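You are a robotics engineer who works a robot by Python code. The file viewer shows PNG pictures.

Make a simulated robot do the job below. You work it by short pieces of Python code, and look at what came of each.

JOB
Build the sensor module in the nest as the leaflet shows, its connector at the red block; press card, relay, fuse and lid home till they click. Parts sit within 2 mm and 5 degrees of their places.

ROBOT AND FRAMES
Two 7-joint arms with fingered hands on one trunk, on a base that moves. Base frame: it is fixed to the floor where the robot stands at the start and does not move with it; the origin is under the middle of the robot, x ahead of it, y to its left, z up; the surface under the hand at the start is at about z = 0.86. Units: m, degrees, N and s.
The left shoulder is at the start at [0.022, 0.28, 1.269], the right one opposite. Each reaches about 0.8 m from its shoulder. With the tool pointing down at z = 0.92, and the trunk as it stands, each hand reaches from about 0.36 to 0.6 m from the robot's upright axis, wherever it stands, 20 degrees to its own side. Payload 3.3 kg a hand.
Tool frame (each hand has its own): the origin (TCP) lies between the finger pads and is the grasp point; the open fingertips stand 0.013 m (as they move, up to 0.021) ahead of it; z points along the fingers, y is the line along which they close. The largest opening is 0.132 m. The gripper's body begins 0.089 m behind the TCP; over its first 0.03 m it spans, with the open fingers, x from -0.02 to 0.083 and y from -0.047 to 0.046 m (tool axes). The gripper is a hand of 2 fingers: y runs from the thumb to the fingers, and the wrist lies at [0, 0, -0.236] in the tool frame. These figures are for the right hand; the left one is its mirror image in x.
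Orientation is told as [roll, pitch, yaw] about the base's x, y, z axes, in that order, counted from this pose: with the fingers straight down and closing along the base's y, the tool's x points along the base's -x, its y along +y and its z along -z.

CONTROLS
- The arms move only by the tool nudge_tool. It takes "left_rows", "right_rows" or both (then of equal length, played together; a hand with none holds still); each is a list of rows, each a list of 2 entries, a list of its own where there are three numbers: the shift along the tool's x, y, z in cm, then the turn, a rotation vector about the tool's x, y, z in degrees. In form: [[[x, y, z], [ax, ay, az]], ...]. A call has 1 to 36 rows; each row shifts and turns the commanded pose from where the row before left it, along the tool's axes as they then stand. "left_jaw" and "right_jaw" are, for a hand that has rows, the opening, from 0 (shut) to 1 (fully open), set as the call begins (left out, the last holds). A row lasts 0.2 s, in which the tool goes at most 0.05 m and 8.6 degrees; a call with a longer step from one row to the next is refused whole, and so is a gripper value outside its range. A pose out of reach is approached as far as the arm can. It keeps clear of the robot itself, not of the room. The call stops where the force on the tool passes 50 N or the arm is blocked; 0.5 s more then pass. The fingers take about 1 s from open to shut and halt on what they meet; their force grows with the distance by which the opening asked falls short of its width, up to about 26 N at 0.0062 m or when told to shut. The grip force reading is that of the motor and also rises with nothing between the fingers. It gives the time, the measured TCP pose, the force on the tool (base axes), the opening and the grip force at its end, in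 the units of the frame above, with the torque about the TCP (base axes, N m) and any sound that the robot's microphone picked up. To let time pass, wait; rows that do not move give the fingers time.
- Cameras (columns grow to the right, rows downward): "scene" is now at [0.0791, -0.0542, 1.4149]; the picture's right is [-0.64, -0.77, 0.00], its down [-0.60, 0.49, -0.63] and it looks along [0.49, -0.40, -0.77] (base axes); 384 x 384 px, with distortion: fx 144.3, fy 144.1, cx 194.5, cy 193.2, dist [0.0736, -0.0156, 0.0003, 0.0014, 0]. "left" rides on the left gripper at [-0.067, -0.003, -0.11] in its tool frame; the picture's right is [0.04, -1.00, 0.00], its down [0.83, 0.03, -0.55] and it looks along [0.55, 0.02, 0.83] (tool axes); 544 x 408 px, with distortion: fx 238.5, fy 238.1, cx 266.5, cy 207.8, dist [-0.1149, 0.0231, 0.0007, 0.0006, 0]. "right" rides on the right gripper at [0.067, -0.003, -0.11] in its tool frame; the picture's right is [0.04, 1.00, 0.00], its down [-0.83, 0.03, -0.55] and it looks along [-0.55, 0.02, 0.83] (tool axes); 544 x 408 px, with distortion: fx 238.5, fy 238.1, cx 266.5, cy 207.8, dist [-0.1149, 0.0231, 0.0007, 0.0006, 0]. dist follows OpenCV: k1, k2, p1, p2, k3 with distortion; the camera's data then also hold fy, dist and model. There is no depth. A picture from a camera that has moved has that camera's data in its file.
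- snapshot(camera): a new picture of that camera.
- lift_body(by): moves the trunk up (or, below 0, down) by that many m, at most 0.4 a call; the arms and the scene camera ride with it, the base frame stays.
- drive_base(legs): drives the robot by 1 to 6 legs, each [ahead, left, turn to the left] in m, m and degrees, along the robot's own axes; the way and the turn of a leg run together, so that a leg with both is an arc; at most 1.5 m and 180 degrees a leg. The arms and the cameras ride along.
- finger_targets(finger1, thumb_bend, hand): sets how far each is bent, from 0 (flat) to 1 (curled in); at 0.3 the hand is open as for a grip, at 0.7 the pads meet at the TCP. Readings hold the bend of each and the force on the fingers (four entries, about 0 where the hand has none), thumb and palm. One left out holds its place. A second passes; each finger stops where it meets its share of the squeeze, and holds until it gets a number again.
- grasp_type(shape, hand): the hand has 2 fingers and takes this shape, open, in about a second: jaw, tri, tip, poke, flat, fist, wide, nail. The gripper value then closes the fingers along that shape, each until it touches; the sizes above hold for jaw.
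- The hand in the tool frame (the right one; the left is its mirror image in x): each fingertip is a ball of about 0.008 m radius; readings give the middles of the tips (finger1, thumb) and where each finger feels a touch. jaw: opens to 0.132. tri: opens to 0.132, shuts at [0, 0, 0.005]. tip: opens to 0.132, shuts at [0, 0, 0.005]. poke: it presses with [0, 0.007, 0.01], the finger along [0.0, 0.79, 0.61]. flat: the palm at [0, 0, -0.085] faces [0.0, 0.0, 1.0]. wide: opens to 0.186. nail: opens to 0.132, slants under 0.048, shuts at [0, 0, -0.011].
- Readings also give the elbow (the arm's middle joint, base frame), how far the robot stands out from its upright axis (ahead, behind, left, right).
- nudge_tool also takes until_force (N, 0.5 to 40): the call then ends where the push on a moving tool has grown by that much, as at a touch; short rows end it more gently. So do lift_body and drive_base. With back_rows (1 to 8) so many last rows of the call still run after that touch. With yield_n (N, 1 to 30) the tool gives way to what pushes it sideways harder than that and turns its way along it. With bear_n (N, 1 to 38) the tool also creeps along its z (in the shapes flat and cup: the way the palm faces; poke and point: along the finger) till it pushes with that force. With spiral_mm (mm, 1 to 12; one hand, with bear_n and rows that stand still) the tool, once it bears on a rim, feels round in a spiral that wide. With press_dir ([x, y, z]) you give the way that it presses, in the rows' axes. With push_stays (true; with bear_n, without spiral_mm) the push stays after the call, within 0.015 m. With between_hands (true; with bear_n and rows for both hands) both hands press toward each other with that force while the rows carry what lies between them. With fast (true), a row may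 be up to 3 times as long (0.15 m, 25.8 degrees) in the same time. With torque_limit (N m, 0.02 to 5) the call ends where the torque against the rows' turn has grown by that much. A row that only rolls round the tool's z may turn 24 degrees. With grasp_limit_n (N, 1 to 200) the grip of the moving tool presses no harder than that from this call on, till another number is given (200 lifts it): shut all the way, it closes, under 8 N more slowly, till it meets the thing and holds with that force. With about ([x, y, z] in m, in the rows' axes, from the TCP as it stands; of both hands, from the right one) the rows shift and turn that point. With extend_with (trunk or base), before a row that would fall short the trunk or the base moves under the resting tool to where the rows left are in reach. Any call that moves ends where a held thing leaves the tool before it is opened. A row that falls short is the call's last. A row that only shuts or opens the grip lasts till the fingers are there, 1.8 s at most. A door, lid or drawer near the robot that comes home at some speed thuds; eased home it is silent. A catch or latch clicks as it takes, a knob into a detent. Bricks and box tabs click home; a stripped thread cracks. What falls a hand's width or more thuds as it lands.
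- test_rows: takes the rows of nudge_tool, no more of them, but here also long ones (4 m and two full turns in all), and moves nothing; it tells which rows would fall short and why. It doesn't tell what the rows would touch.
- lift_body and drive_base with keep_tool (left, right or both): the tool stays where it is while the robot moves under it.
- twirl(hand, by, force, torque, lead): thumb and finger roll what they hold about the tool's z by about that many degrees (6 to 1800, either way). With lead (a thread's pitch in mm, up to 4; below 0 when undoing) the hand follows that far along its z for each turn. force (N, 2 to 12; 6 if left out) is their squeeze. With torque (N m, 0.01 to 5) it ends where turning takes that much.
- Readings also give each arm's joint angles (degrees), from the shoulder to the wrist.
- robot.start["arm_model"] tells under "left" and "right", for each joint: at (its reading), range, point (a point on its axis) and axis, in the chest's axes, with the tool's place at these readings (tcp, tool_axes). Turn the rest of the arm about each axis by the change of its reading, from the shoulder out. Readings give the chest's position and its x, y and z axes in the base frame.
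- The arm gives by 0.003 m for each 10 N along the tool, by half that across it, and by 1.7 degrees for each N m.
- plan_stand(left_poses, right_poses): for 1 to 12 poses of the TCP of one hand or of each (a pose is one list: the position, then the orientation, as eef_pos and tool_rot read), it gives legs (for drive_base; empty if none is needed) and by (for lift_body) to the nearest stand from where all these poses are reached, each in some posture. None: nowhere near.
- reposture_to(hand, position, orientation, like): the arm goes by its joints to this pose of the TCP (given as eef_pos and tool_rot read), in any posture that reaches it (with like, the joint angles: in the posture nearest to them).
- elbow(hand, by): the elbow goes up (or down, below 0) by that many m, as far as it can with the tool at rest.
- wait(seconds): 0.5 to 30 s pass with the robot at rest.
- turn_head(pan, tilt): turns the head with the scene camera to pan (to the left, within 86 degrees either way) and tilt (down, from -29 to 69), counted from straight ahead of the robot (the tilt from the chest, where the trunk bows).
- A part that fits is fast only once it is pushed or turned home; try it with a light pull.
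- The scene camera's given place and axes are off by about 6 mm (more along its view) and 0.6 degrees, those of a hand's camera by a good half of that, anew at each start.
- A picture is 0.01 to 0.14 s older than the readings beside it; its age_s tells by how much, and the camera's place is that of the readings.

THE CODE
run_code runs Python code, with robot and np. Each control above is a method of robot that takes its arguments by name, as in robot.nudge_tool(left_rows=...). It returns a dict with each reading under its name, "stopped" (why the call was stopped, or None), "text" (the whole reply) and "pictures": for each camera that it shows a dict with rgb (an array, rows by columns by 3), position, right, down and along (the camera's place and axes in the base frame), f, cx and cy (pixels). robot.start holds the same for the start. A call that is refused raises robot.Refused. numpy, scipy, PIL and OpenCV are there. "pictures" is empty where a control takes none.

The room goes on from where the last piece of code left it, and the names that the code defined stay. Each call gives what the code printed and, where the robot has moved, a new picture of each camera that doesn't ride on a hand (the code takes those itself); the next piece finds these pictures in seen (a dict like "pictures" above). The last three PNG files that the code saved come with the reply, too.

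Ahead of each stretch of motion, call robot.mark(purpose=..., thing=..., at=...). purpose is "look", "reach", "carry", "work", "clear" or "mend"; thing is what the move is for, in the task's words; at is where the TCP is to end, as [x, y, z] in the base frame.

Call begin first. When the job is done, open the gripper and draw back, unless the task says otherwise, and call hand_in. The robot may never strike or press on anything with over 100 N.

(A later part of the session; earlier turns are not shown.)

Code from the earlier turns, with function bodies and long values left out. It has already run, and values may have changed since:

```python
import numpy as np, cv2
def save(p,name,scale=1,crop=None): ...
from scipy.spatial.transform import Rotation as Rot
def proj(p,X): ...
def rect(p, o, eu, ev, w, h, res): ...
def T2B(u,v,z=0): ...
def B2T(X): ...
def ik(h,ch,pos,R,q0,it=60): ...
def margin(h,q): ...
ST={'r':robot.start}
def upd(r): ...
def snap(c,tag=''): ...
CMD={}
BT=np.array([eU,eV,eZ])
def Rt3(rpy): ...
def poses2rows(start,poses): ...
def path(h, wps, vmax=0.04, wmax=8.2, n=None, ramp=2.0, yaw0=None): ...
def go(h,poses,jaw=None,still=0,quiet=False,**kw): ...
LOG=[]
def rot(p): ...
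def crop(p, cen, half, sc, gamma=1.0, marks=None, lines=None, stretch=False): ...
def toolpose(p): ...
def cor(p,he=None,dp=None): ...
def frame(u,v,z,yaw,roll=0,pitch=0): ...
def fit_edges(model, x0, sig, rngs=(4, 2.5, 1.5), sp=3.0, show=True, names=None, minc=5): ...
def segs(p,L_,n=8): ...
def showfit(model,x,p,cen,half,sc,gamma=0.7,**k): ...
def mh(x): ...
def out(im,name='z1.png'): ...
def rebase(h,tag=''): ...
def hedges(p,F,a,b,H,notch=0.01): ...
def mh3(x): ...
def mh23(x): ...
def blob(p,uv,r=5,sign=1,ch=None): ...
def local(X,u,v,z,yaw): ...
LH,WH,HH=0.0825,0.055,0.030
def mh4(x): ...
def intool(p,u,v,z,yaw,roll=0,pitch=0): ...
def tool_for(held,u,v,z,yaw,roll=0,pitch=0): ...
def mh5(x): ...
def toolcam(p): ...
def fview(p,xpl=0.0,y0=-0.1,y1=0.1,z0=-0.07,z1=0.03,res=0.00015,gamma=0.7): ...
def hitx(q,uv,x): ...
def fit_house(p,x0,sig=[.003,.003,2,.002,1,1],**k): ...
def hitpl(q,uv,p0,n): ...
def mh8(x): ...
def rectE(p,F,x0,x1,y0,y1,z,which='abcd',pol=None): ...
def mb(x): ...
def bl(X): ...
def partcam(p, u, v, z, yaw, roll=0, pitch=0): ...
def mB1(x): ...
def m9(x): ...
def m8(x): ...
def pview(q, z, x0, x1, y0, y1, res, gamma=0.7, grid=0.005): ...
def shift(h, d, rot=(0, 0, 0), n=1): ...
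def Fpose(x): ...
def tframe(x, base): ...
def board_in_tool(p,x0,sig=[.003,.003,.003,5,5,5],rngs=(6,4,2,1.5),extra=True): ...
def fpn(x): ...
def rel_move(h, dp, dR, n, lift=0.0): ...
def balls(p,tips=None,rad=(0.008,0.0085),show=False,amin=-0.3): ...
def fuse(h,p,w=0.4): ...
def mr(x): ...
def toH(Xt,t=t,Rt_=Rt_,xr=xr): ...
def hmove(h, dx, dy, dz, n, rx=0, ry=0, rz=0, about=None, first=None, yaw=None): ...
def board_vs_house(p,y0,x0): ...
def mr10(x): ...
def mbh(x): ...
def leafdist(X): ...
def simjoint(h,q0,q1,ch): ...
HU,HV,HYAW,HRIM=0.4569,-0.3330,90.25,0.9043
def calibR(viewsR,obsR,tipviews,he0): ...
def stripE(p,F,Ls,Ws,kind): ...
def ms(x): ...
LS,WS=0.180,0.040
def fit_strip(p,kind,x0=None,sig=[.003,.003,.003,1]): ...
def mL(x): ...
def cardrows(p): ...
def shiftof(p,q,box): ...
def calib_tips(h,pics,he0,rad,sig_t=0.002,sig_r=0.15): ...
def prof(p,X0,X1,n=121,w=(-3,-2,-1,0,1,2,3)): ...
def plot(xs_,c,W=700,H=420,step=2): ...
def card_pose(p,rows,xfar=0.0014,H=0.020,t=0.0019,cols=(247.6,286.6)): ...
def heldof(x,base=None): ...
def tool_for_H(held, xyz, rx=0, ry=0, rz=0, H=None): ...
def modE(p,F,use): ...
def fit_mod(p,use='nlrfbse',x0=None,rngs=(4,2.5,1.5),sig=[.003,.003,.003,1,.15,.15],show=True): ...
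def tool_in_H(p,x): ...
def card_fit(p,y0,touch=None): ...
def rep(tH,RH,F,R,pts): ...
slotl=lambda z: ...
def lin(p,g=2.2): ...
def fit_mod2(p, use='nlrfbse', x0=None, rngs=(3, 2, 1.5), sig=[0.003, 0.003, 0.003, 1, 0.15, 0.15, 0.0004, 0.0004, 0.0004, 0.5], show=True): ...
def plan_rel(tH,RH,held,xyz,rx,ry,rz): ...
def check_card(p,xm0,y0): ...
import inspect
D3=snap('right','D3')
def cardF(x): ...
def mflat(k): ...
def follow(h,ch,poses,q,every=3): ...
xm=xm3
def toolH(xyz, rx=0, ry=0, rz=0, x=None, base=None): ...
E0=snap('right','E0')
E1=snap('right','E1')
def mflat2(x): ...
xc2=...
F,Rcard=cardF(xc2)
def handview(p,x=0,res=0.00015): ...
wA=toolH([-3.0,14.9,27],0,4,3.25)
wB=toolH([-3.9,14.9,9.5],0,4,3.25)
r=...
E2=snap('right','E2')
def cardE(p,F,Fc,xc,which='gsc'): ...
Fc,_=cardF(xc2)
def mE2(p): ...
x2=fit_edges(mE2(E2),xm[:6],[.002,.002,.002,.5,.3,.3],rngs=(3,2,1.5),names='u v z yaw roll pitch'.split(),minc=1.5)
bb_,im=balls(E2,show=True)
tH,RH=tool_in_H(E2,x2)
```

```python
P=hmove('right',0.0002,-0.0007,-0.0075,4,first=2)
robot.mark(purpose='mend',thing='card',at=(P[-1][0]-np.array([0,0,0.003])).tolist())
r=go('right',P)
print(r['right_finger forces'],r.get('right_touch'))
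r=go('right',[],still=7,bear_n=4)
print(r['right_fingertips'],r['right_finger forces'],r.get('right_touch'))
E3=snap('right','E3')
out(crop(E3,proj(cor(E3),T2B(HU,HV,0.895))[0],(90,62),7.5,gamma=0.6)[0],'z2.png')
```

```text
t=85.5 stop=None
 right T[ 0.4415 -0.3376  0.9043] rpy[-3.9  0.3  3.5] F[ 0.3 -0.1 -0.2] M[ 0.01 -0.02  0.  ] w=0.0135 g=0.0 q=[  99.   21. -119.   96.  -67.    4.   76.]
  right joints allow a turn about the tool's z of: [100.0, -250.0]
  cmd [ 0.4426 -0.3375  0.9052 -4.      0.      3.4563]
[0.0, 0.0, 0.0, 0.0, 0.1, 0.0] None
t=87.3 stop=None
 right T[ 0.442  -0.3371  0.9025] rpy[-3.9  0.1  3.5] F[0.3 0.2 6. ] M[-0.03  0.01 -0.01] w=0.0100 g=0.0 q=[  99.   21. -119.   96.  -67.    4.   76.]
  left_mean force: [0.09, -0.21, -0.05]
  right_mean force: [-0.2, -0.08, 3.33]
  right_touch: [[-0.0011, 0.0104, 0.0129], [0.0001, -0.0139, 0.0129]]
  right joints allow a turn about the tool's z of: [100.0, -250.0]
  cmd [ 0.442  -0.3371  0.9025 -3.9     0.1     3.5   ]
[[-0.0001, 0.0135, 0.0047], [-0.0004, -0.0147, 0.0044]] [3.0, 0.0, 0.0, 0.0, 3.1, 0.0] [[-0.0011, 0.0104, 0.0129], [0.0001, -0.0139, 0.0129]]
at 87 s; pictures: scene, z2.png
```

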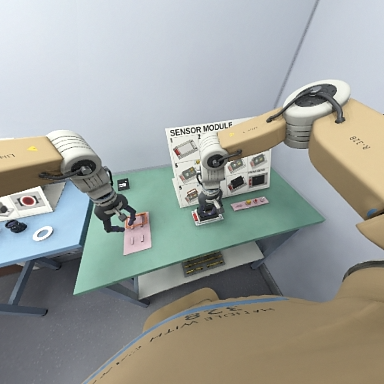

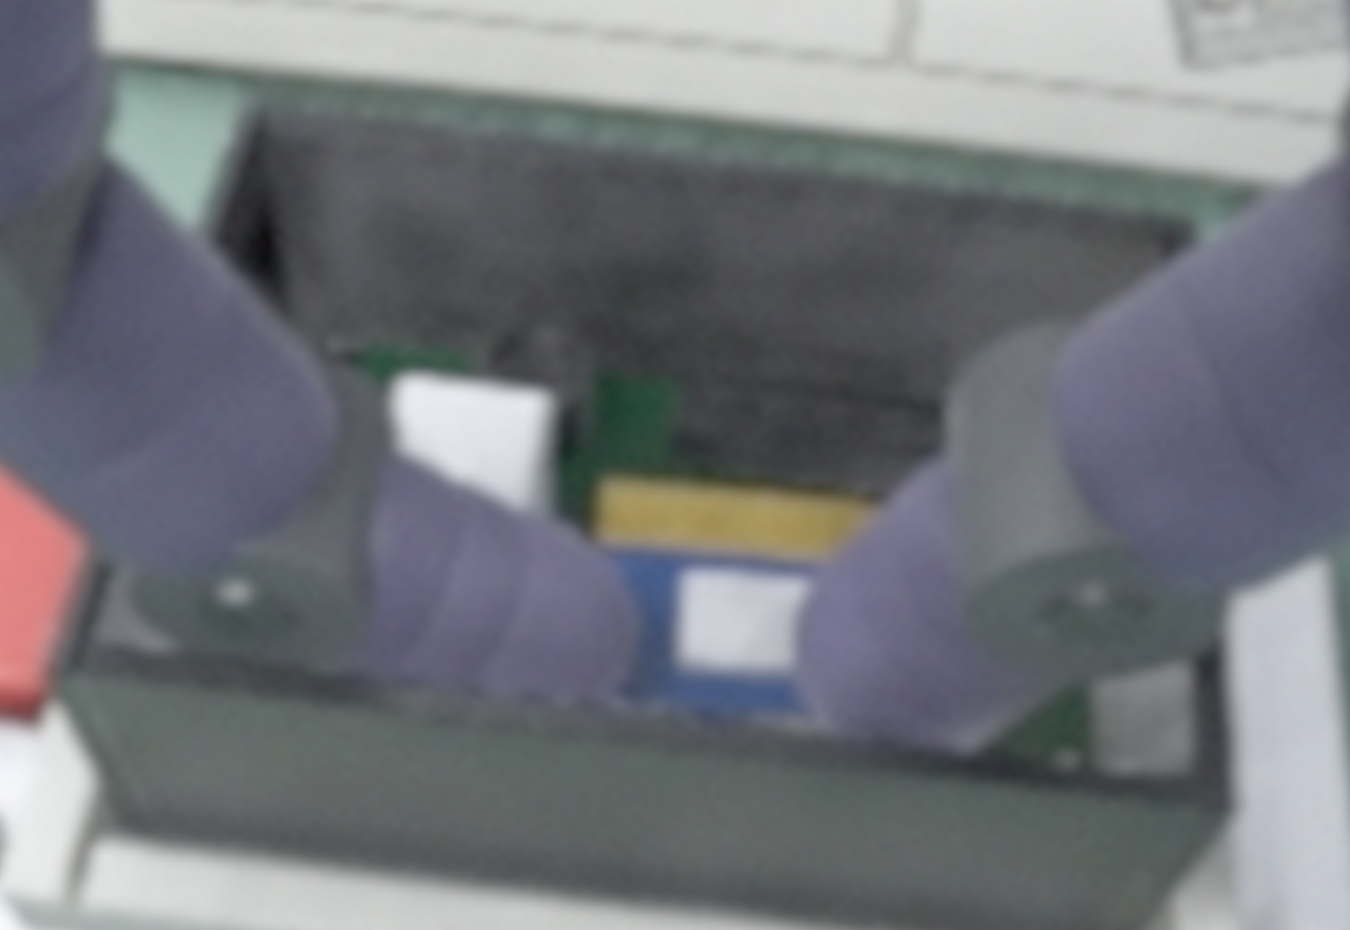

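```python
r=go('right',[],jaw=0.012,still=5,bear_n=3,grasp_limit_n=6)
print(r['right_fingertips'],r['right_finger forces'],r.get('right_touch'))
E4=snap('right','E4')
out(crop(E4,proj(cor(E4),T2B(HU,HV,0.895))[0],(90,62),7.5,gamma=0.6)[0],'z2.png')
```

```text
t=88.5 stop=None
 right T[ 0.4419 -0.3376  0.9027] rpy[-3.9  0.1  3.5] F[-0.1  0.9  1.3] M[0.   0.   0.01] w=0.0066 g=6.0 q=[  99.   21. -119.   96.  -67.    4.   76.]
  left_mean force: [0.08, 0.32, -0.22]
  right_mean force: [-0.18, -0.67, 3.51]
  right_touch: [[-0.0001, 0.013, 0.014], [0.0003, -0.0112, 0.0135]]
  right joints allow a turn about the tool's z of: [100.0, -250.0]
  cmd [ 0.4419 -0.3376  0.9027 -3.9     0.1     3.5   ]
[[0.0, 0.0139, 0.0047], [0.0004, -0.0087, 0.0051]] [6.3, 0.1, 0.1, 0.1, 7.7, 0.1] [[-0.0001, 0.013, 0.014], [0.0003, -0.0112, 0.0135]]
at 89 s; pictures: scene, z2.png
```

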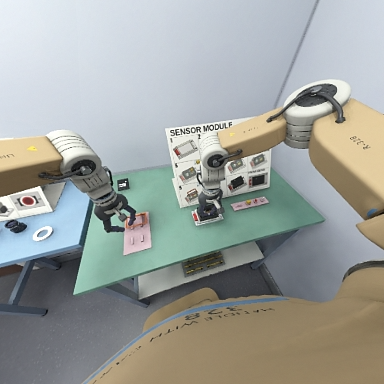

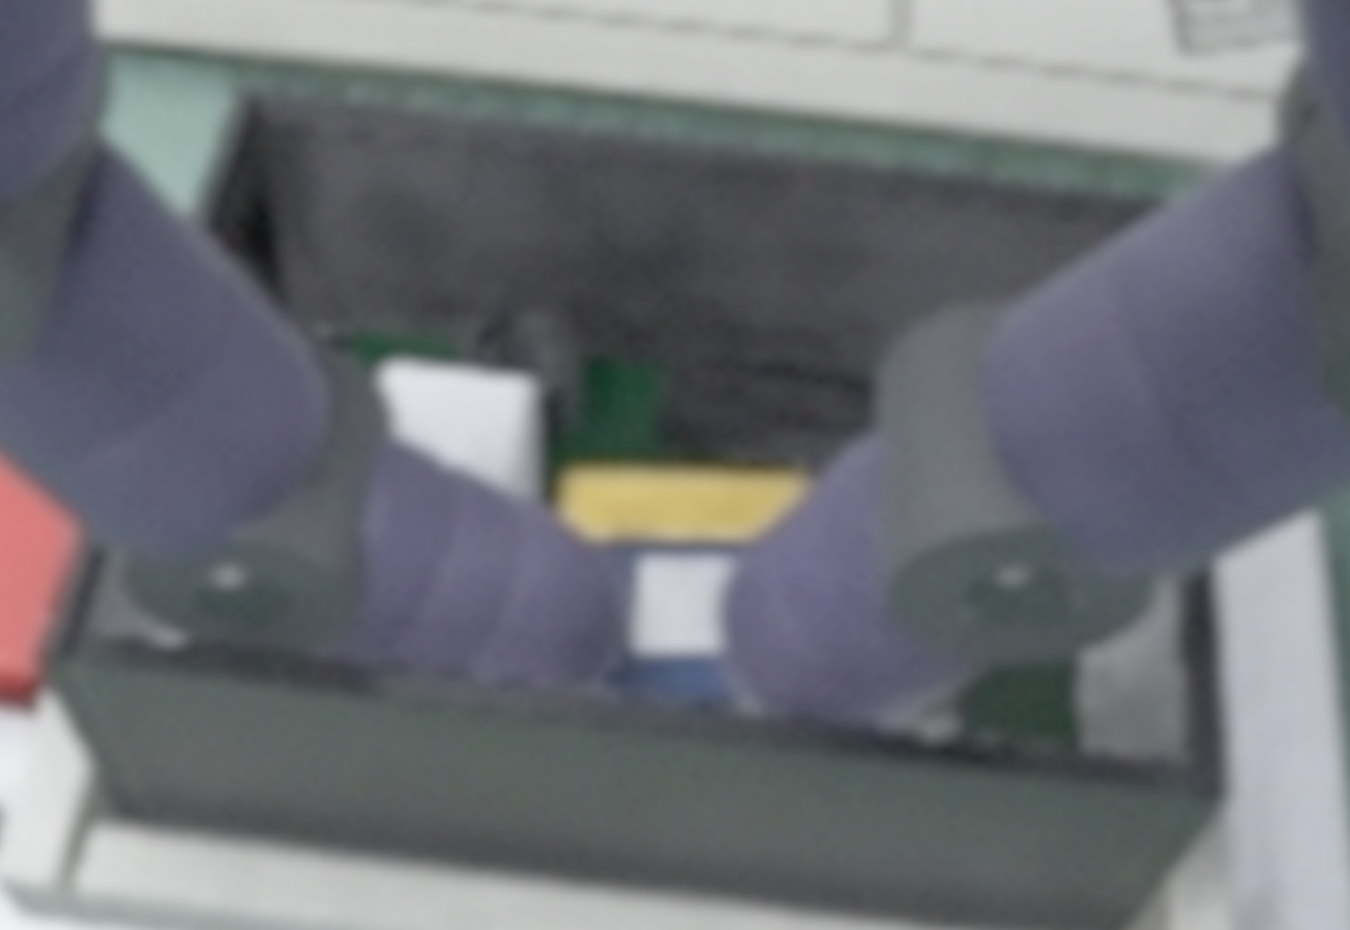

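```python
r=ST['r'];ch=(np.array(r['chest position']),np.array(r['chest axes']).T)
q0=np.array(r['right_joint angles'],float)
pL=CMD['right'][0]+np.array([0,0,0.06]);qL,_,_=ik('right',ch,pL,CMD['right'][1],q0);print(qL.round(0))
for tgt in ([0.43,-0.4935,0.95,0,77,180],):
    pT,RT=T2B(*tgt[:3]),Rt3(tgt[3:])
    for seed in ([-29,15,2,107,8,0,106],[0,40,-40,110,0,0,100],[20,50,-70,120,0,-30,60],[40,55,-90,120,0,-60,0]):
        q,e,el=ik('right',ch,pT,RT,seed);print('seed',seed,'->',q.round(0),round(e,4),B2T(el).round(2),margin('right',q).min().round())
        if e<1e-3: simjoint('right',qL,q,ch)
```

```text
[ 106.   23. -116.  100.  -72.   10.   77.]
seed [-29, 15, 2, 107, 8, 0, 106] -> [-39.  17.   6. 127.   8. -13. 108.] 0.0 [-0.07 -0.53  1.04] 17.0
0.0 tcp [ 0.442 -0.338  0.963] elbow [ 0.36 -0.49  1.34] wrist [ 0.44 -0.32  1.2 ] tilt 4 leaf 0.132
0.12 tcp [ 0.357 -0.199  0.926] elbow [ 0.37 -0.48  1.25] wrist [ 0.4  -0.27  1.15] tilt 21 leaf 0.181
0.25 tcp [ 0.286 -0.085  0.957] elbow [ 0.35 -0.48  1.18] wrist [ 0.36 -0.24  1.12] tilt 46 leaf 0.257
0.38 tcp [ 0.268 -0.017  1.028] elbow [ 0.31 -0.48  1.1 ] wrist [ 0.34 -0.23  1.11] tilt 70 leaf 0.312
0.5 tcp [ 0.312 -0.006  1.093] elbow [ 0.25 -0.49  1.05] wrist [ 0.33 -0.24  1.1 ] tilt 88 leaf 0.313
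0.62 tcp [ 0.393 -0.058  1.112] elbow [ 0.18 -0.5   1.01] wrist [ 0.32 -0.28  1.08] tilt 98 leaf 0.257
0.75 tcp [ 0.462 -0.169  1.075] elbow [ 0.1  -0.51  0.99] wrist [ 0.3  -0.34  1.04] tilt 97 leaf 0.179
0.88 tcp [ 0.48  -0.322  1.006] elbow [ 0.01 -0.52  1.  ] wrist [ 0.26 -0.41  1.01] tilt 88 leaf 0.125
1.0 tcp [ 0.43  -0.494  0.95 ] elbow [-0.07 -0.53  1.04] wrist [ 0.2  -0.49  1.  ] tilt 77 leaf 0.135
seed [0, 40, -40, 110, 0, 0, 100] -> [-36.  41. -19. 126.  39. -15. 114.] 0.0 [-0.01 -0.62  1.08] 18.0
0.0 tcp [ 0.442 -0.338  0.963] elbow [ 0.36 -0.49  1.34] wrist [ 0.44 -0.32  1.2 ] tilt 4 leaf 0.132
0.12 tcp [ 0.369 -0.212  0.917] elbow [ 0.36 -0.5   1.26] wrist [ 0.41 -0.29  1.14] tilt 21 leaf 0.167
0.25 tcp [ 0.315 -0.111  0.934] elbow [ 0.34 -0.51  1.18] wrist [ 0.37 -0.27  1.1 ] tilt 46 leaf 0.221
0.38 tcp [ 0.309 -0.054  0.983] elbow [ 0.3  -0.53  1.11] wrist [ 0.35 -0.27  1.08] tilt 67 leaf 0.253
0.5 tcp [ 0.35  -0.053  1.023] elbow [ 0.25 -0.54  1.06] wrist [ 0.33 -0.29  1.06] tilt 82 leaf 0.243
0.62 tcp [ 0.41  -0.109  1.032] elbow [ 0.18 -0.56  1.04] wrist [ 0.31 -0.32  1.03] tilt 89 leaf 0.197
0.75 tcp [ 0.456 -0.214  1.008] elbow [ 0.11 -0.58  1.03] wrist [ 0.28 -0.37  1.01] tilt 88 leaf 0.146
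0.88 tcp [ 0.464 -0.349  0.972] elbow [ 0.04 -0.6   1.04] wrist [ 0.24 -0.43  1.  ] tilt 83 leaf 0.119
1.0 tcp [ 0.43  -0.494  0.95 ] elbow [-0.01 -0.62  1.08] wrist [ 0.2  -0.49  1.  ] tilt 77 leaf 0.135
seed [20, 50, -70, 120, 0, -30, 60] -> [-17.  58. -53. 125.  66. -18. 118.] 0.0 [ 0.07 -0.66  1.1 ] 18.0
0.0 tcp [ 0.442 -0.338  0.963] elbow [ 0.36 -0.49  1.34] wrist [ 0.44 -0.32  1.2 ] tilt 4 leaf 0.132
0.12 tcp [ 0.386 -0.229  0.913] elbow [ 0.36 -0.51  1.26] wrist [ 0.42 -0.31  1.13] tilt 20 leaf 0.15
0.25 tcp [ 0.348 -0.143  0.916] elbow [ 0.34 -0.53  1.2 ] wrist [ 0.38 -0.3   1.09] tilt 43 leaf 0.183
0.38 tcp [ 0.346 -0.096  0.947] elbow [ 0.31 -0.55  1.14] wrist [ 0.36 -0.3   1.06] tilt 62 leaf 0.202
0.5 tcp [ 0.378 -0.099  0.976] elbow [ 0.26 -0.58  1.1 ] wrist [ 0.33 -0.32  1.04] tilt 75 leaf 0.192
0.62 tcp [ 0.423 -0.153  0.986] elbow [ 0.21 -0.6   1.08] wrist [ 0.3  -0.36  1.02] tilt 82 leaf 0.161
0.75 tcp [ 0.455 -0.248  0.976] elbow [ 0.16 -0.62  1.07] wrist [ 0.27 -0.4   1.  ] tilt 83 leaf 0.129
0.88 tcp [ 0.459 -0.367  0.959] elbow [ 0.11 -0.64  1.08] wrist [ 0.24 -0.45  1.  ] tilt 80 leaf 0.116
1.0 tcp [ 0.43  -0.494  0.95 ] elbow [ 0.07 -0.66  1.1 ] wrist [ 0.2  -0.49  1.  ] tilt 77 leaf 0.135
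seed [40, 55, -90, 120, 0, -60, 0] -> [  82.   44. -145.  129.  -69. -113.  -67.] 0.0342 [ 0.31 -0.59  1.21] 2.0
at 89 s; pictures: none, as the robot has not moved
```

```python
from scipy.spatial.transform import Slerp
def cone_path(h,tgt,sign=1,n=26,lift=0.06,bulge=(0,0,0),nl=5,via=None):
    p0,Ra=CMD[h];pT,RT=T2B(*tgt[:3]),Rt3(tgt[3:]);rv=Rot.from_matrix(RT@Ra.T).as_rotvec();a=np.linalg.norm(rv);ax=rv/a
    if ax[2]*sign<0: ax=-ax;a=2*np.pi-a
    o=[(p0+np.array([0,0,lift*(i+1)/nl]),Ra) for i in range(nl)];p1=o[-1][0] if nl else p0
    k=np.arange(n)+0.5;w=np.minimum(1,np.minimum(k,n-k)/2.0);s=np.cumsum(w)/w.sum()
    for t in s:
        o.append((p1+(pT-p1)*t+BT.T@np.array(bulge)*np.sin(np.pi*t),Rot.from_rotvec(ax*a*t).as_matrix()@Ra))
    return o
def tq(h,P):
    r=robot.test_rows(**{h+'_rows':poses2rows(CMD[h],P)});return r['text'].split('\n')[0][:260]
tgt=[0.44,-0.4935,0.94,0,77,180]
for sign in (1,-1):
    for bulge in [(0,0,0),(0,0.1,0),(0,0.15,0.05),(0,-0.1,0),(0.0,0.1,-0.02)]:
        P=cone_path('right',tgt,sign,bulge=bulge)
        print(sign,bulge,'mid z',B2T(P[17][1][:,2]).round(2),tq('right',P))
```

```text
1 (0, 0, 0) mid z [ 0.51 -0.63 -0.59] right hand would fall short: row 19, 20, 21, 22, 23, 24, 25, 26, 27, 28, 29, 30 (row 19: joint 3, 5 at its end (1 is at the shoulder); short by 0.007 m and 7.0 degrees; another posture of the arm reaches the last pose; with extend_with the robot looks for a pl
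1 (0, 0.1, 0) mid z [ 0.51 -0.63 -0.59] right hand would fall short: row 14, 15, 16, 17, 18, 19, 20, 21, 22, 23, 24, 25, 26, 27, 28, 29, 30, 31 (row 14: the arm would meet the robot's body; short by 0.001 m and 7.0 degrees; another posture of the arm reaches the last pose; with extend_with the robot
1 (0, 0.15, 0.05) mid z [ 0.51 -0.63 -0.59] right hand would fall short: row 12, 13, 14, 15, 16, 17, 18, 19, 20, 21, 22, 23, 24, 25, 26, 27, 28, 29, 30, 31 (row 12: the arm would meet the robot's body; short by 0.005 m and 4.0 degrees; another posture of the arm reaches the last pose; with extend_with t
1 (0, -0.1, 0) mid z [ 0.51 -0.63 -0.59] right hand would fall short: row 17, 18, 19, 20, 21, 22, 23, 24, 25, 26, 27, 28, 29, 30 (row 17: joint 3, 5 at its end (1 is at the shoulder); short by 0.004 m and 3.0 degrees; another posture of the arm reaches the last pose; with extend_with the robot looks 
1 (0.0, 0.1, -0.02) mid z [ 0.51 -0.63 -0.59] right hand would fall short: row 14, 15, 16, 17, 18, 19, 20, 21, 22, 23, 24, 25, 26, 27, 28, 29, 30, 31 (row 14: the arm would meet the robot's body; short by 0.002 m and 7.0 degrees; another posture of the arm reaches the last pose; with extend_with the robot
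-1 (0, 0, 0) mid z [ 0.46  0.62 -0.64] every row is in reach
-1 (0, 0.1, 0) mid z [ 0.46  0.62 -0.64] every row is in reach
-1 (0, 0.15, 0.05) mid z [ 0.46  0.62 -0.64] every row is in reach
-1 (0, -0.1, 0) mid z [ 0.46  0.62 -0.64] every row is in reach
-1 (0.0, 0.1, -0.02) mid z [ 0.46  0.62 -0.64] every row is in reach
at 89 s; pictures: scene
```

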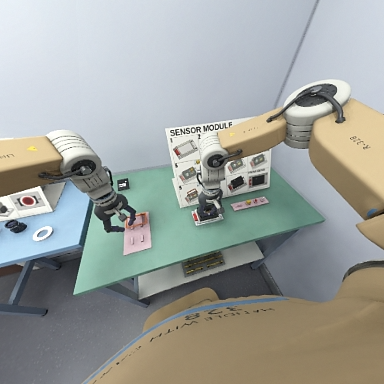

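```python
p0,Ra=CMD['right'];zs=np.cumsum([0.003,0.005,0.007,0.008,0.012,0.014,0.008])
P=[(p0+np.array([0,0,z]),Ra) for z in zs]
robot.mark(purpose='mend',thing='card',at=P[-1][0].tolist())
r=go('right',P)
print(r['right_fingertips'],r['right_finger forces'],r.get('right_touch'))
E5=snap('right','E5')
out(crop(E5,proj(toolcam(E5),[0,0,0.02])[0],(90,62),7.5,gamma=0.6)[0],'z2.png')
```

```text
t=90.4 stop=None
 right T[ 0.4417 -0.3375  0.9603] rpy[-3.9  0.2  3.5] F[-0.2 -0.1 -1.5] M[-0.02 -0.01  0.02] w=0.0066 g=5.8 q=[ 106.   23. -116.  100.  -72.   10.   78.]
  right_touch: [[0.0013, 0.0134, 0.0136], [0.0001, -0.0111, 0.0129]]
  right joints allow a turn about the tool's z of: [90.0, -260.0]
  cmd [ 0.4419 -0.3376  0.9597 -3.9     0.1     3.5   ]
[[0.0, 0.0139, 0.0047], [0.0004, -0.0087, 0.0051]] [5.3, 0.0, 0.0, 0.0, 8.0, 0.1] [[0.0013, 0.0134, 0.0136], [0.0001, -0.0111, 0.0129]]
at 90 s; pictures: scene, z2.png
```

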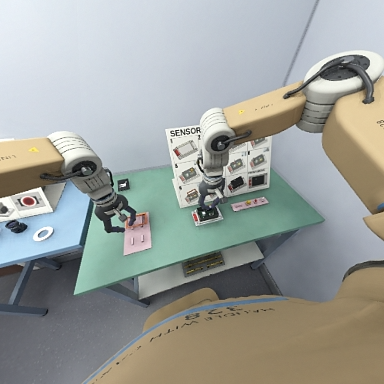

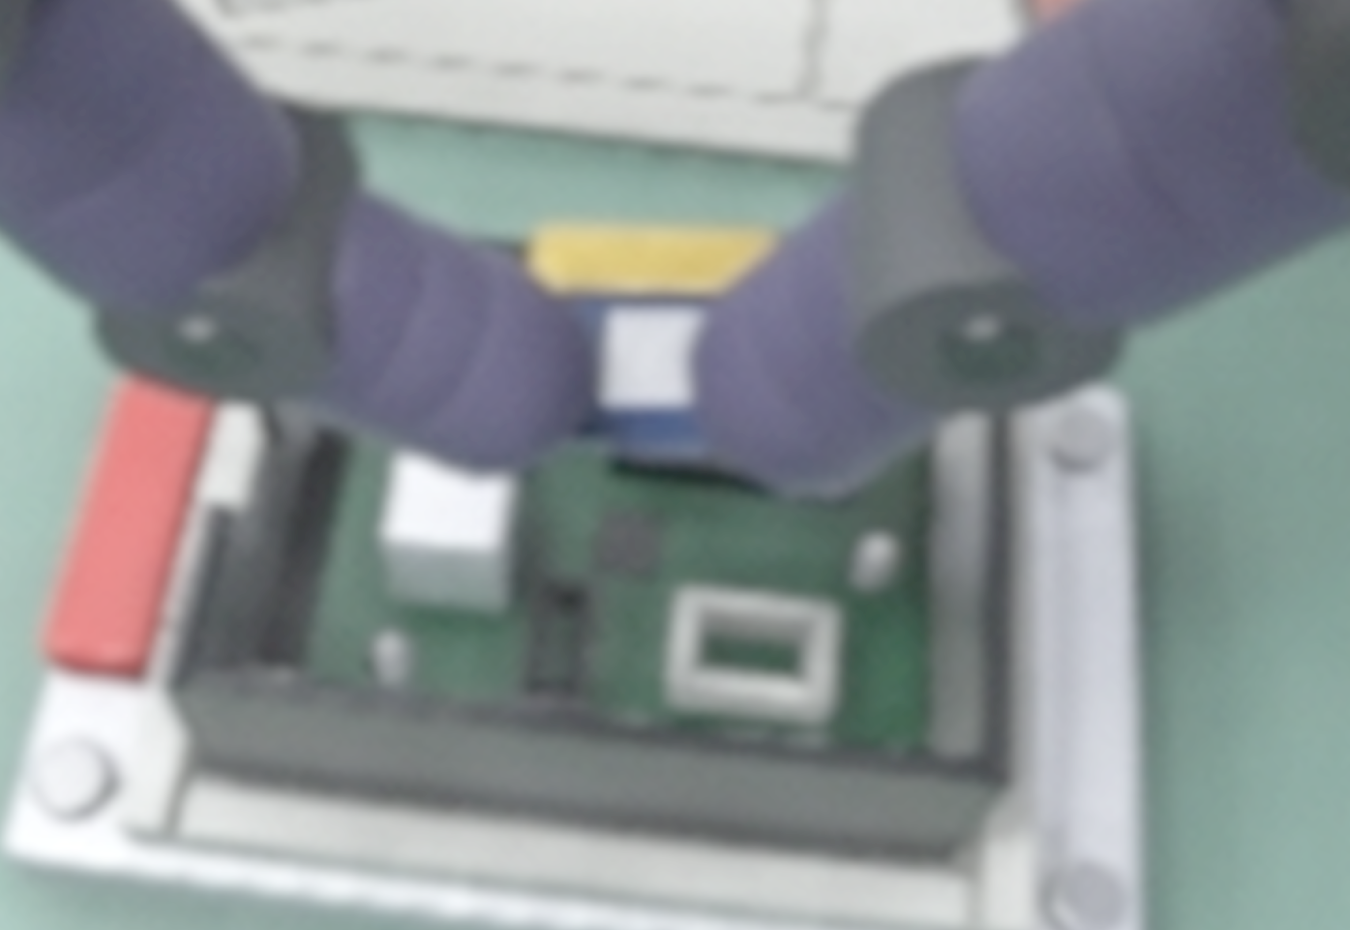

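```python
tgt=[0.4556,-0.4926,0.925,0,79,180]
P=cone_path('right',tgt,-1,n=26,lift=0,nl=0,bulge=(-0.01,0,0.015))
print(tq('right',P))
print(tq('right',P+[(T2B(0.4576,-0.4926,0.886),Rt3([0,82,180]))]))
robot.mark(purpose='mend',thing='card',at=T2B(*tgt[:3]).tolist())
r=go('right',P,still=1)
print(r['right_fingertips'],r['right_finger forces'],r.get('right_touch'),B2T(np.array(r['right_elbow'])))
E6=snap('right','E6')
save(rot(E6),'z1.png',2)
out(crop(E6,proj(toolcam(E6),[-0.025,0,0.015])[0],(90,62),7.5,gamma=0.7)[0],'z2.png')
```

```text
every row is in reach
every row is in reach
t=96.6 stop=None
 right T[ 0.456  -0.4925  0.9252] rpy[   0.7   79.1 -179.9] F[-0.2 -0.6  0.3] M[-0.03 -0.03 -0.01] w=0.0066 g=6.3 q=[ 17.  58. -96. 112.  84. -23. 127.]
  right_touch: [[0.0002, 0.0121, 0.014], [-0.0002, -0.0111, 0.0126]]
  right joints allow a turn about the tool's z of: [40.0, -300.0]
  cmd [  0.4556  -0.4926   0.925   -0.      79.     180.    ]
[[0.0, 0.0139, 0.0047], [-0.0001, -0.0086, 0.0043]] [4.7, 0.1, 0.0, 0.0, 10.9, 0.0] [[0.0002, 0.0121, 0.014], [-0.0002, -0.0111, 0.0126]] [ 0.14983064 -0.65290537  1.0988    ]
at 97 s; pictures: scene, z1.png, z2.png
```

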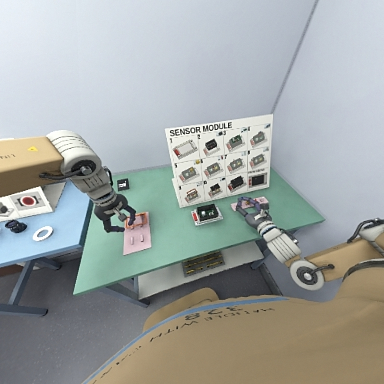

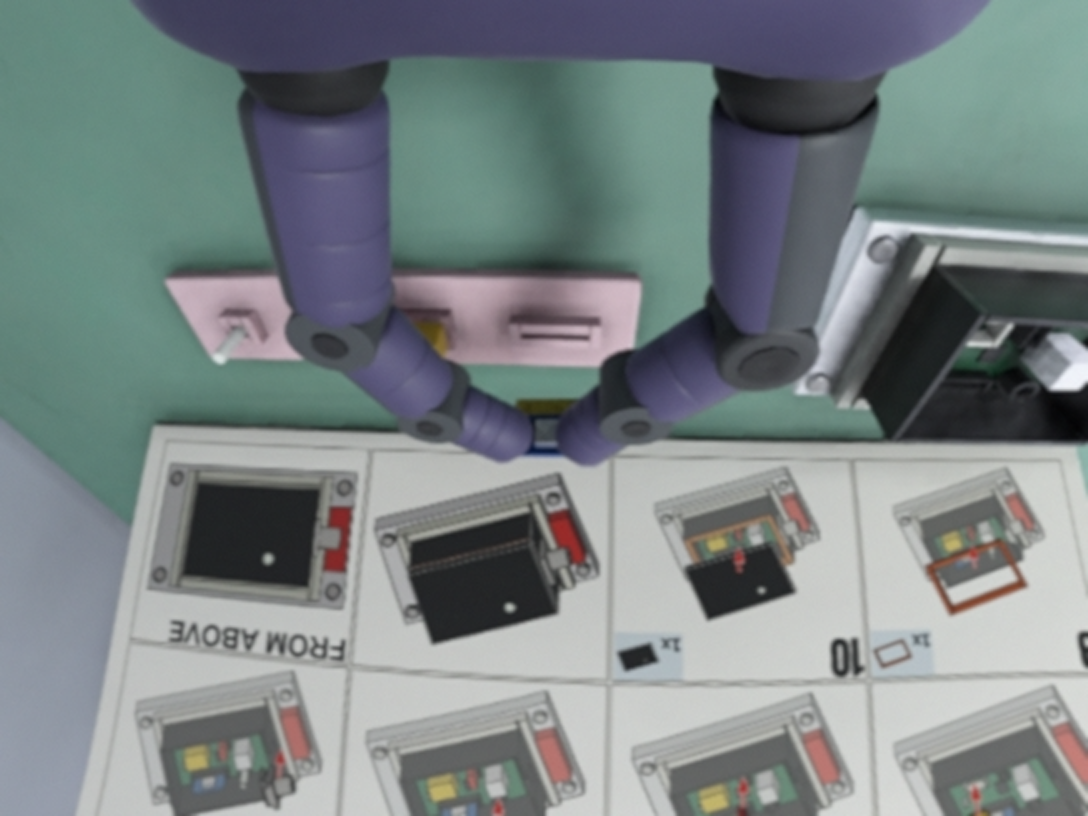

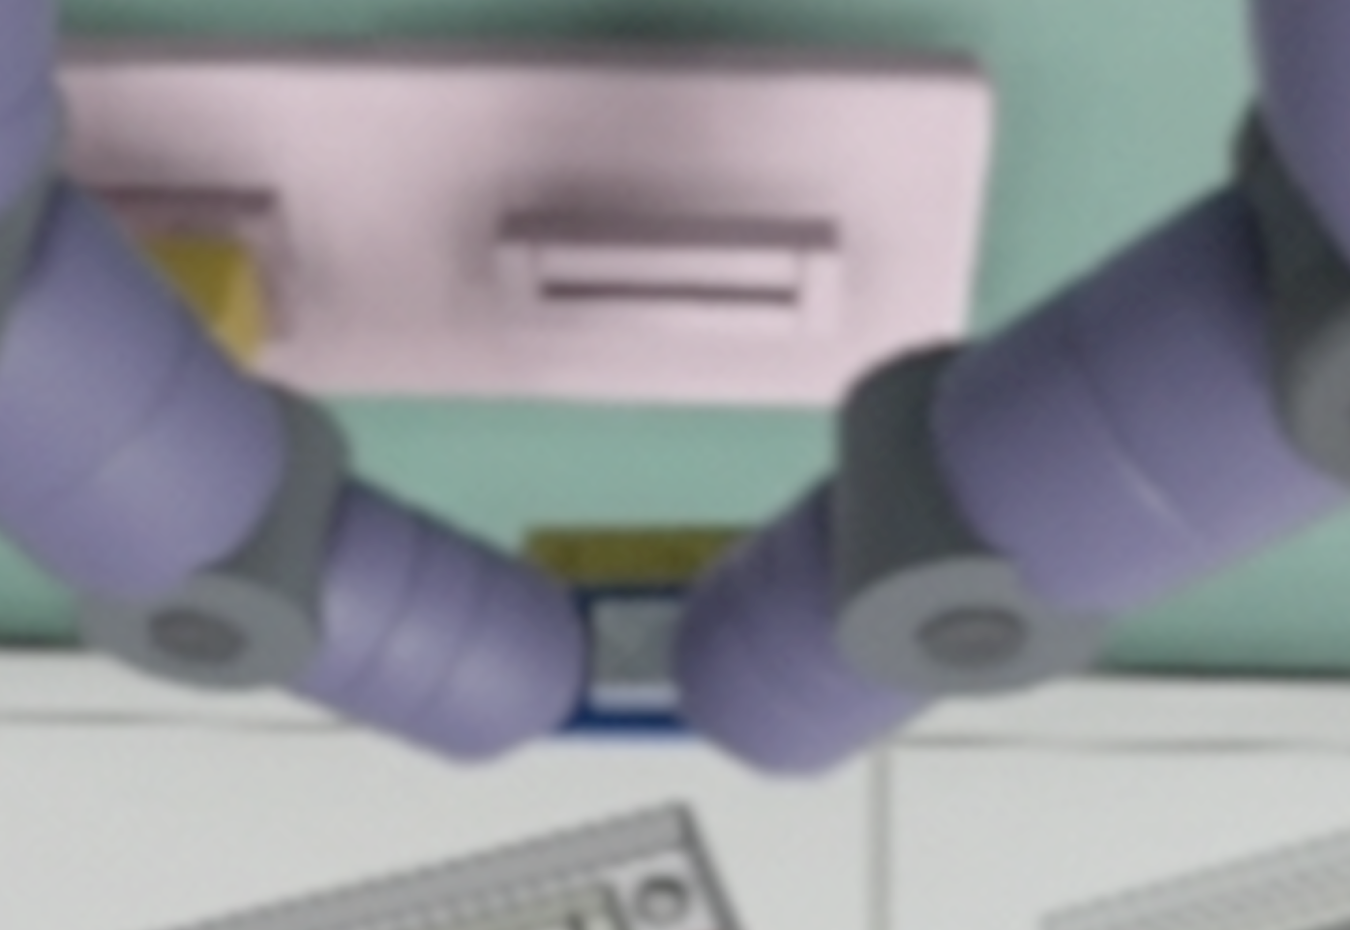

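```python
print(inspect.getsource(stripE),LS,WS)
def mS(p,segsl):
    def m(x):
        F=frame(*x);return [(p,F(a),F(b)) for a,b in segsl]
    return m
a,b=LS/2,WS/2
xs6=fit_edges(mS(E6,[([a,b,0],[0.002,b,0]),([a,-b,0],[0.024,-b,0]),([a,b,0],[a,-0.01,0]),([-a,b,0],[-0.04,b,0]),([-a,b,0],[-a,-b,0]),([-a,-b,0],[-0.01,-b,0])]),[0.4674,-0.5535,0.8665,90.2],[.003,.003,.002,1],names='u v z yaw'.split(),minc=3)
k6=partcam(E6,*xs6)
xs3=fit_edges(mS(D3,[([a,b,0],[-0.03,b,0]),([a,-b,0],[0.024,-b,0]),([a,b,0],[a,-b,0])]),[0.4674,-0.5535,0.8665,90.2],[.003,.003,.002,1],names='u v z yaw'.split(),minc=3)
kS3=partcam(D3,*xs3)
xs0=fit_edges(mS(E0,[([a,b,0],[-0.0,b,0]),([a,-b,0],[0.024,-b,0]),([a,b,0],[a,-0.01,0])]),[0.4674,-0.5535,0.8665,90.2],[.003,.003,.002,1],names='u v z yaw'.split(),minc=3)
kS0=partcam(E0,*xs0)
print([(k['position']*1000).round() for k in (k6,kS3,kS0)])
out(np.vstack([pview(k,0.006,0.038,0.083,-0.009,0.009,0.00005,gamma=1.0,grid=0.002) for k in (k6,kS3,kS0)]),'z1.png')
tc=toolcam(E6)
im=rect(tc,[0.008,-0.02,0.013],[0,1,0],[-1,0,0],0.04,0.03,0.00004).copy();im=(255*(im/255.)**0.6).astype(np.uint8)
for y in np.arange(-18,19,2):
    cv2.putText(im,'%d'%y,(int((y/1000+0.02)/0.00004)-8,12),0,0.4,(255,0,0),1)
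    for x in np.arange(-20,7,2): cv2.drawMarker(im,(int((y/1000+0.02)/0.00004),int((0.008-x/1000)/0.00004)),(255,0,0),cv2.MARKER_CROSS,5,1)
for x in np.arange(-20,7,2): cv2.putText(im,'%d'%x,(2,int((0.008-x/1000)/0.00004)+4),0,0.4,(255,0,0),1)
out(im,'z2.png')
```

```text
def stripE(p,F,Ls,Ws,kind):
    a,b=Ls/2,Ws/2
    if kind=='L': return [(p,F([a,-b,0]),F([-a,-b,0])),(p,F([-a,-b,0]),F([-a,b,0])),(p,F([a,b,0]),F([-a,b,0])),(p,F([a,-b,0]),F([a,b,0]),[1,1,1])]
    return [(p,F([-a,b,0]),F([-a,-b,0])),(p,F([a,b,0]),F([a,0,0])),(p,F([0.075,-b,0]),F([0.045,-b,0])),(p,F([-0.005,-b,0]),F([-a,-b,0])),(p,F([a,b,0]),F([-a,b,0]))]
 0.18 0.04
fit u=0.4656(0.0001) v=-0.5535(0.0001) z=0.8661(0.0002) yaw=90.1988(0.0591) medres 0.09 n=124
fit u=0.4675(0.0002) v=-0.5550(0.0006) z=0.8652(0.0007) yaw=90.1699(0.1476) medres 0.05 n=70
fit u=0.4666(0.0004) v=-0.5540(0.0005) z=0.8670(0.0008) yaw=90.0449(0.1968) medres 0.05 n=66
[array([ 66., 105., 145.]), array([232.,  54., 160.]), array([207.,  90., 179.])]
at 97 s; pictures: z1.png, z2.png
```

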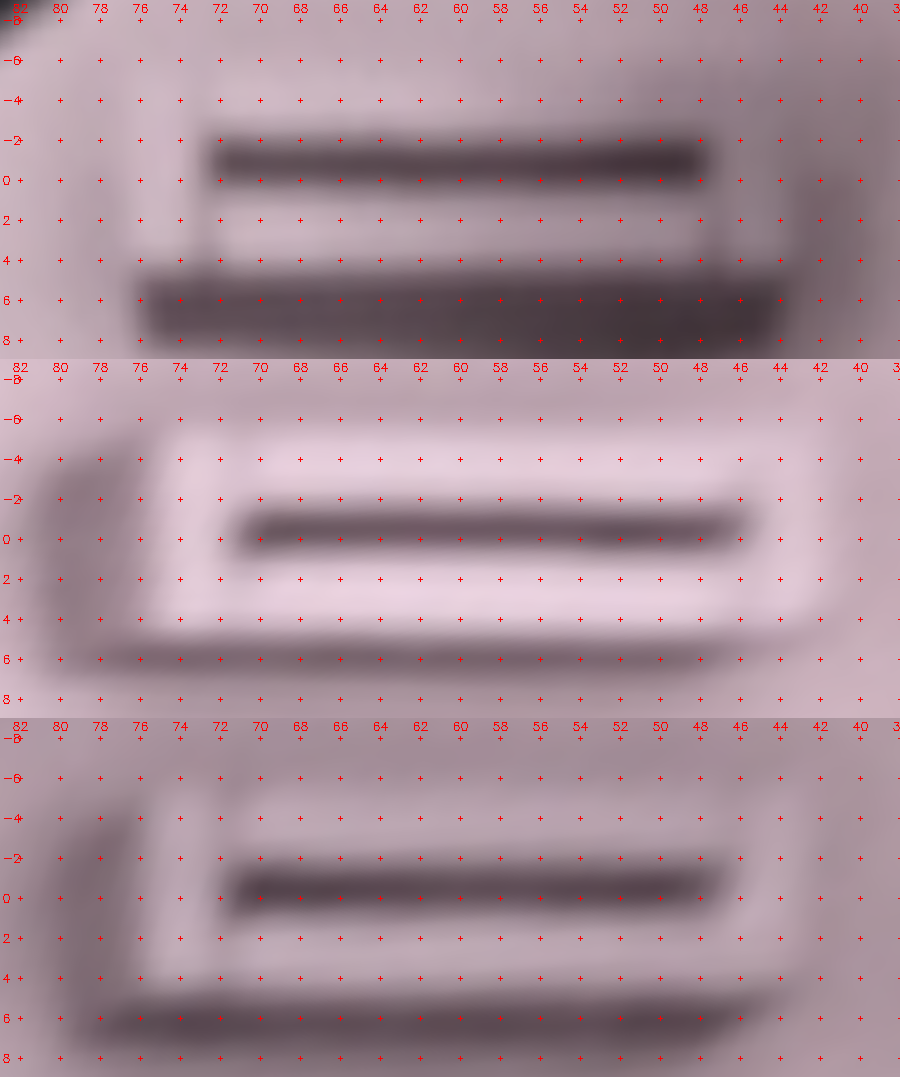

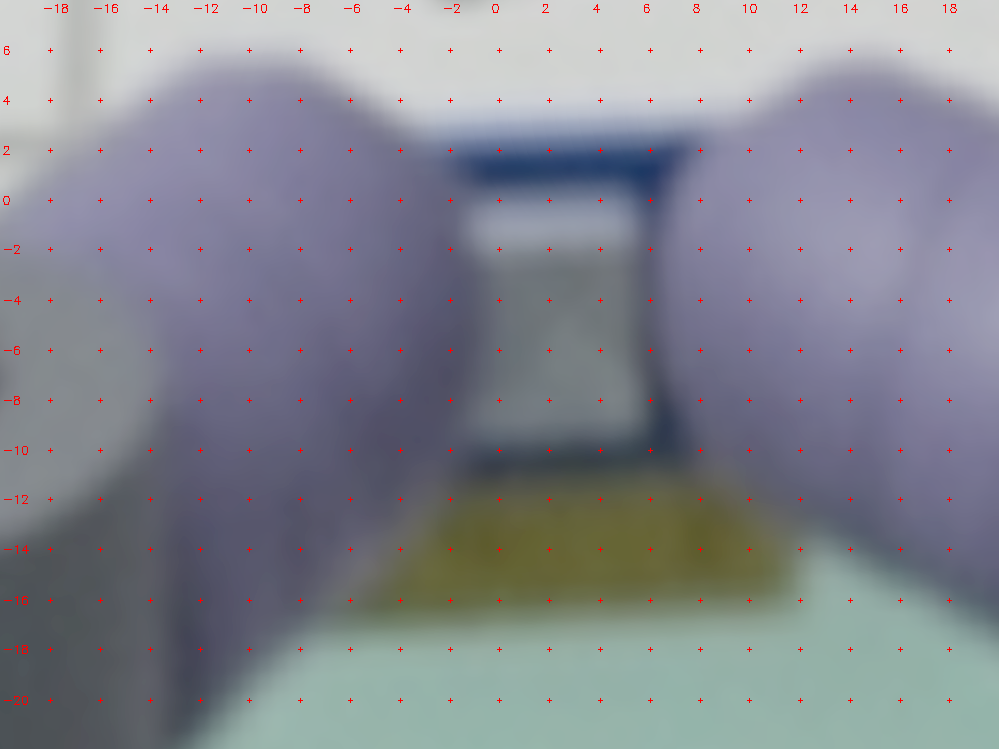

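```python
S1=snap('scene','S1')
t6,R6=toolpose(E6)
L_=[]
for zz,rr in ((-0.12,0.04),(-0.15,0.04),(-0.18,0.04)):
    an=np.linspace(0,2*np.pi,30);L_.append(proj(S1,t6+np.c_[rr*np.cos(an),rr*np.sin(an),zz+0*an]@R6.T))
im,_=crop(S1,proj(S1,t6+R6@[0,0,-0.12])[0],(50,50),10,lines=L_);out(im[::-1,::-1].copy(),'z1.png')
baseN=np.array([[0,1,0],[1,0,0],[0,0,-1.]])
def mN(p):
    tc=toolcam(p)
    def m(x):
        F,_=tframe(x,baseN);a=0.012;b=0.010
        return [(tc,F([0.0095,-b,0]),F([-0.006,-b,0])),(tc,F([0.006,-0.004,0]),F([-0.002,-0.004,0])),(tc,F([0.006,b,0]),F([-0.003,b,0])),(tc,F([a,-b,0]),F([a,-0.007,0])),
                (tc,F([0.005,-0.001,0.002]),F([0.005,0.007,0.002])),(tc,F([0.004,0.007,0.002]),F([-0.001,0.007,0.002])),(tc,F([0.004,0.007,0]),F([-0.001,0.007,0]))]
    return m,tc
m_,tc=mN(E6)
y6=fit_edges(m_,[-0.0068,0.0005,0.0128,0,0,0],[.002,.001,.0005,3,3,3],rngs=(2.5,1.5),sp=1.2,names='x y z rx ry rz'.split(),minc=2)
im,_=crop(E6,proj(tc,[-0.007,0,0.013])[0],(30,22),16,gamma=0.6,lines=segs(tc,[(e[1],e[2]) for e in m_(y6)]));out(im[::-1,::-1].copy(),'z2.png')
tS,RS=tool_in_H(E6,[*xs6,0,0]);F,Rk=tframe(y6,baseN)
for n_,X in dict(goldF=[.012,-.01,-.00095],goldT=[-.012,-.01,-.00095],top=[0,.01,-.00095]).items(): print(n_,(F(X)*1000).round(1),((tS+RS@F(X))*1000).round(1))
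```

```text
fit x=-0.0071(0.0006) y=0.0009(0.0001) z=0.0128(0.0010) rx=1.3935(0.9496) ry=9.3699(1.4560) rz=-3.3594(0.7937) medres 0.07 n=51
goldF [-17.7  12.   16. ] [49.6 -1.4 38.9]
goldT [-16.3 -11.7  12.1] [73.3  2.  41. ]
top [ 3.   1.4 13.5] [60.2 -3.  59.7]
at 97 s; pictures: z1.png, z2.png
```

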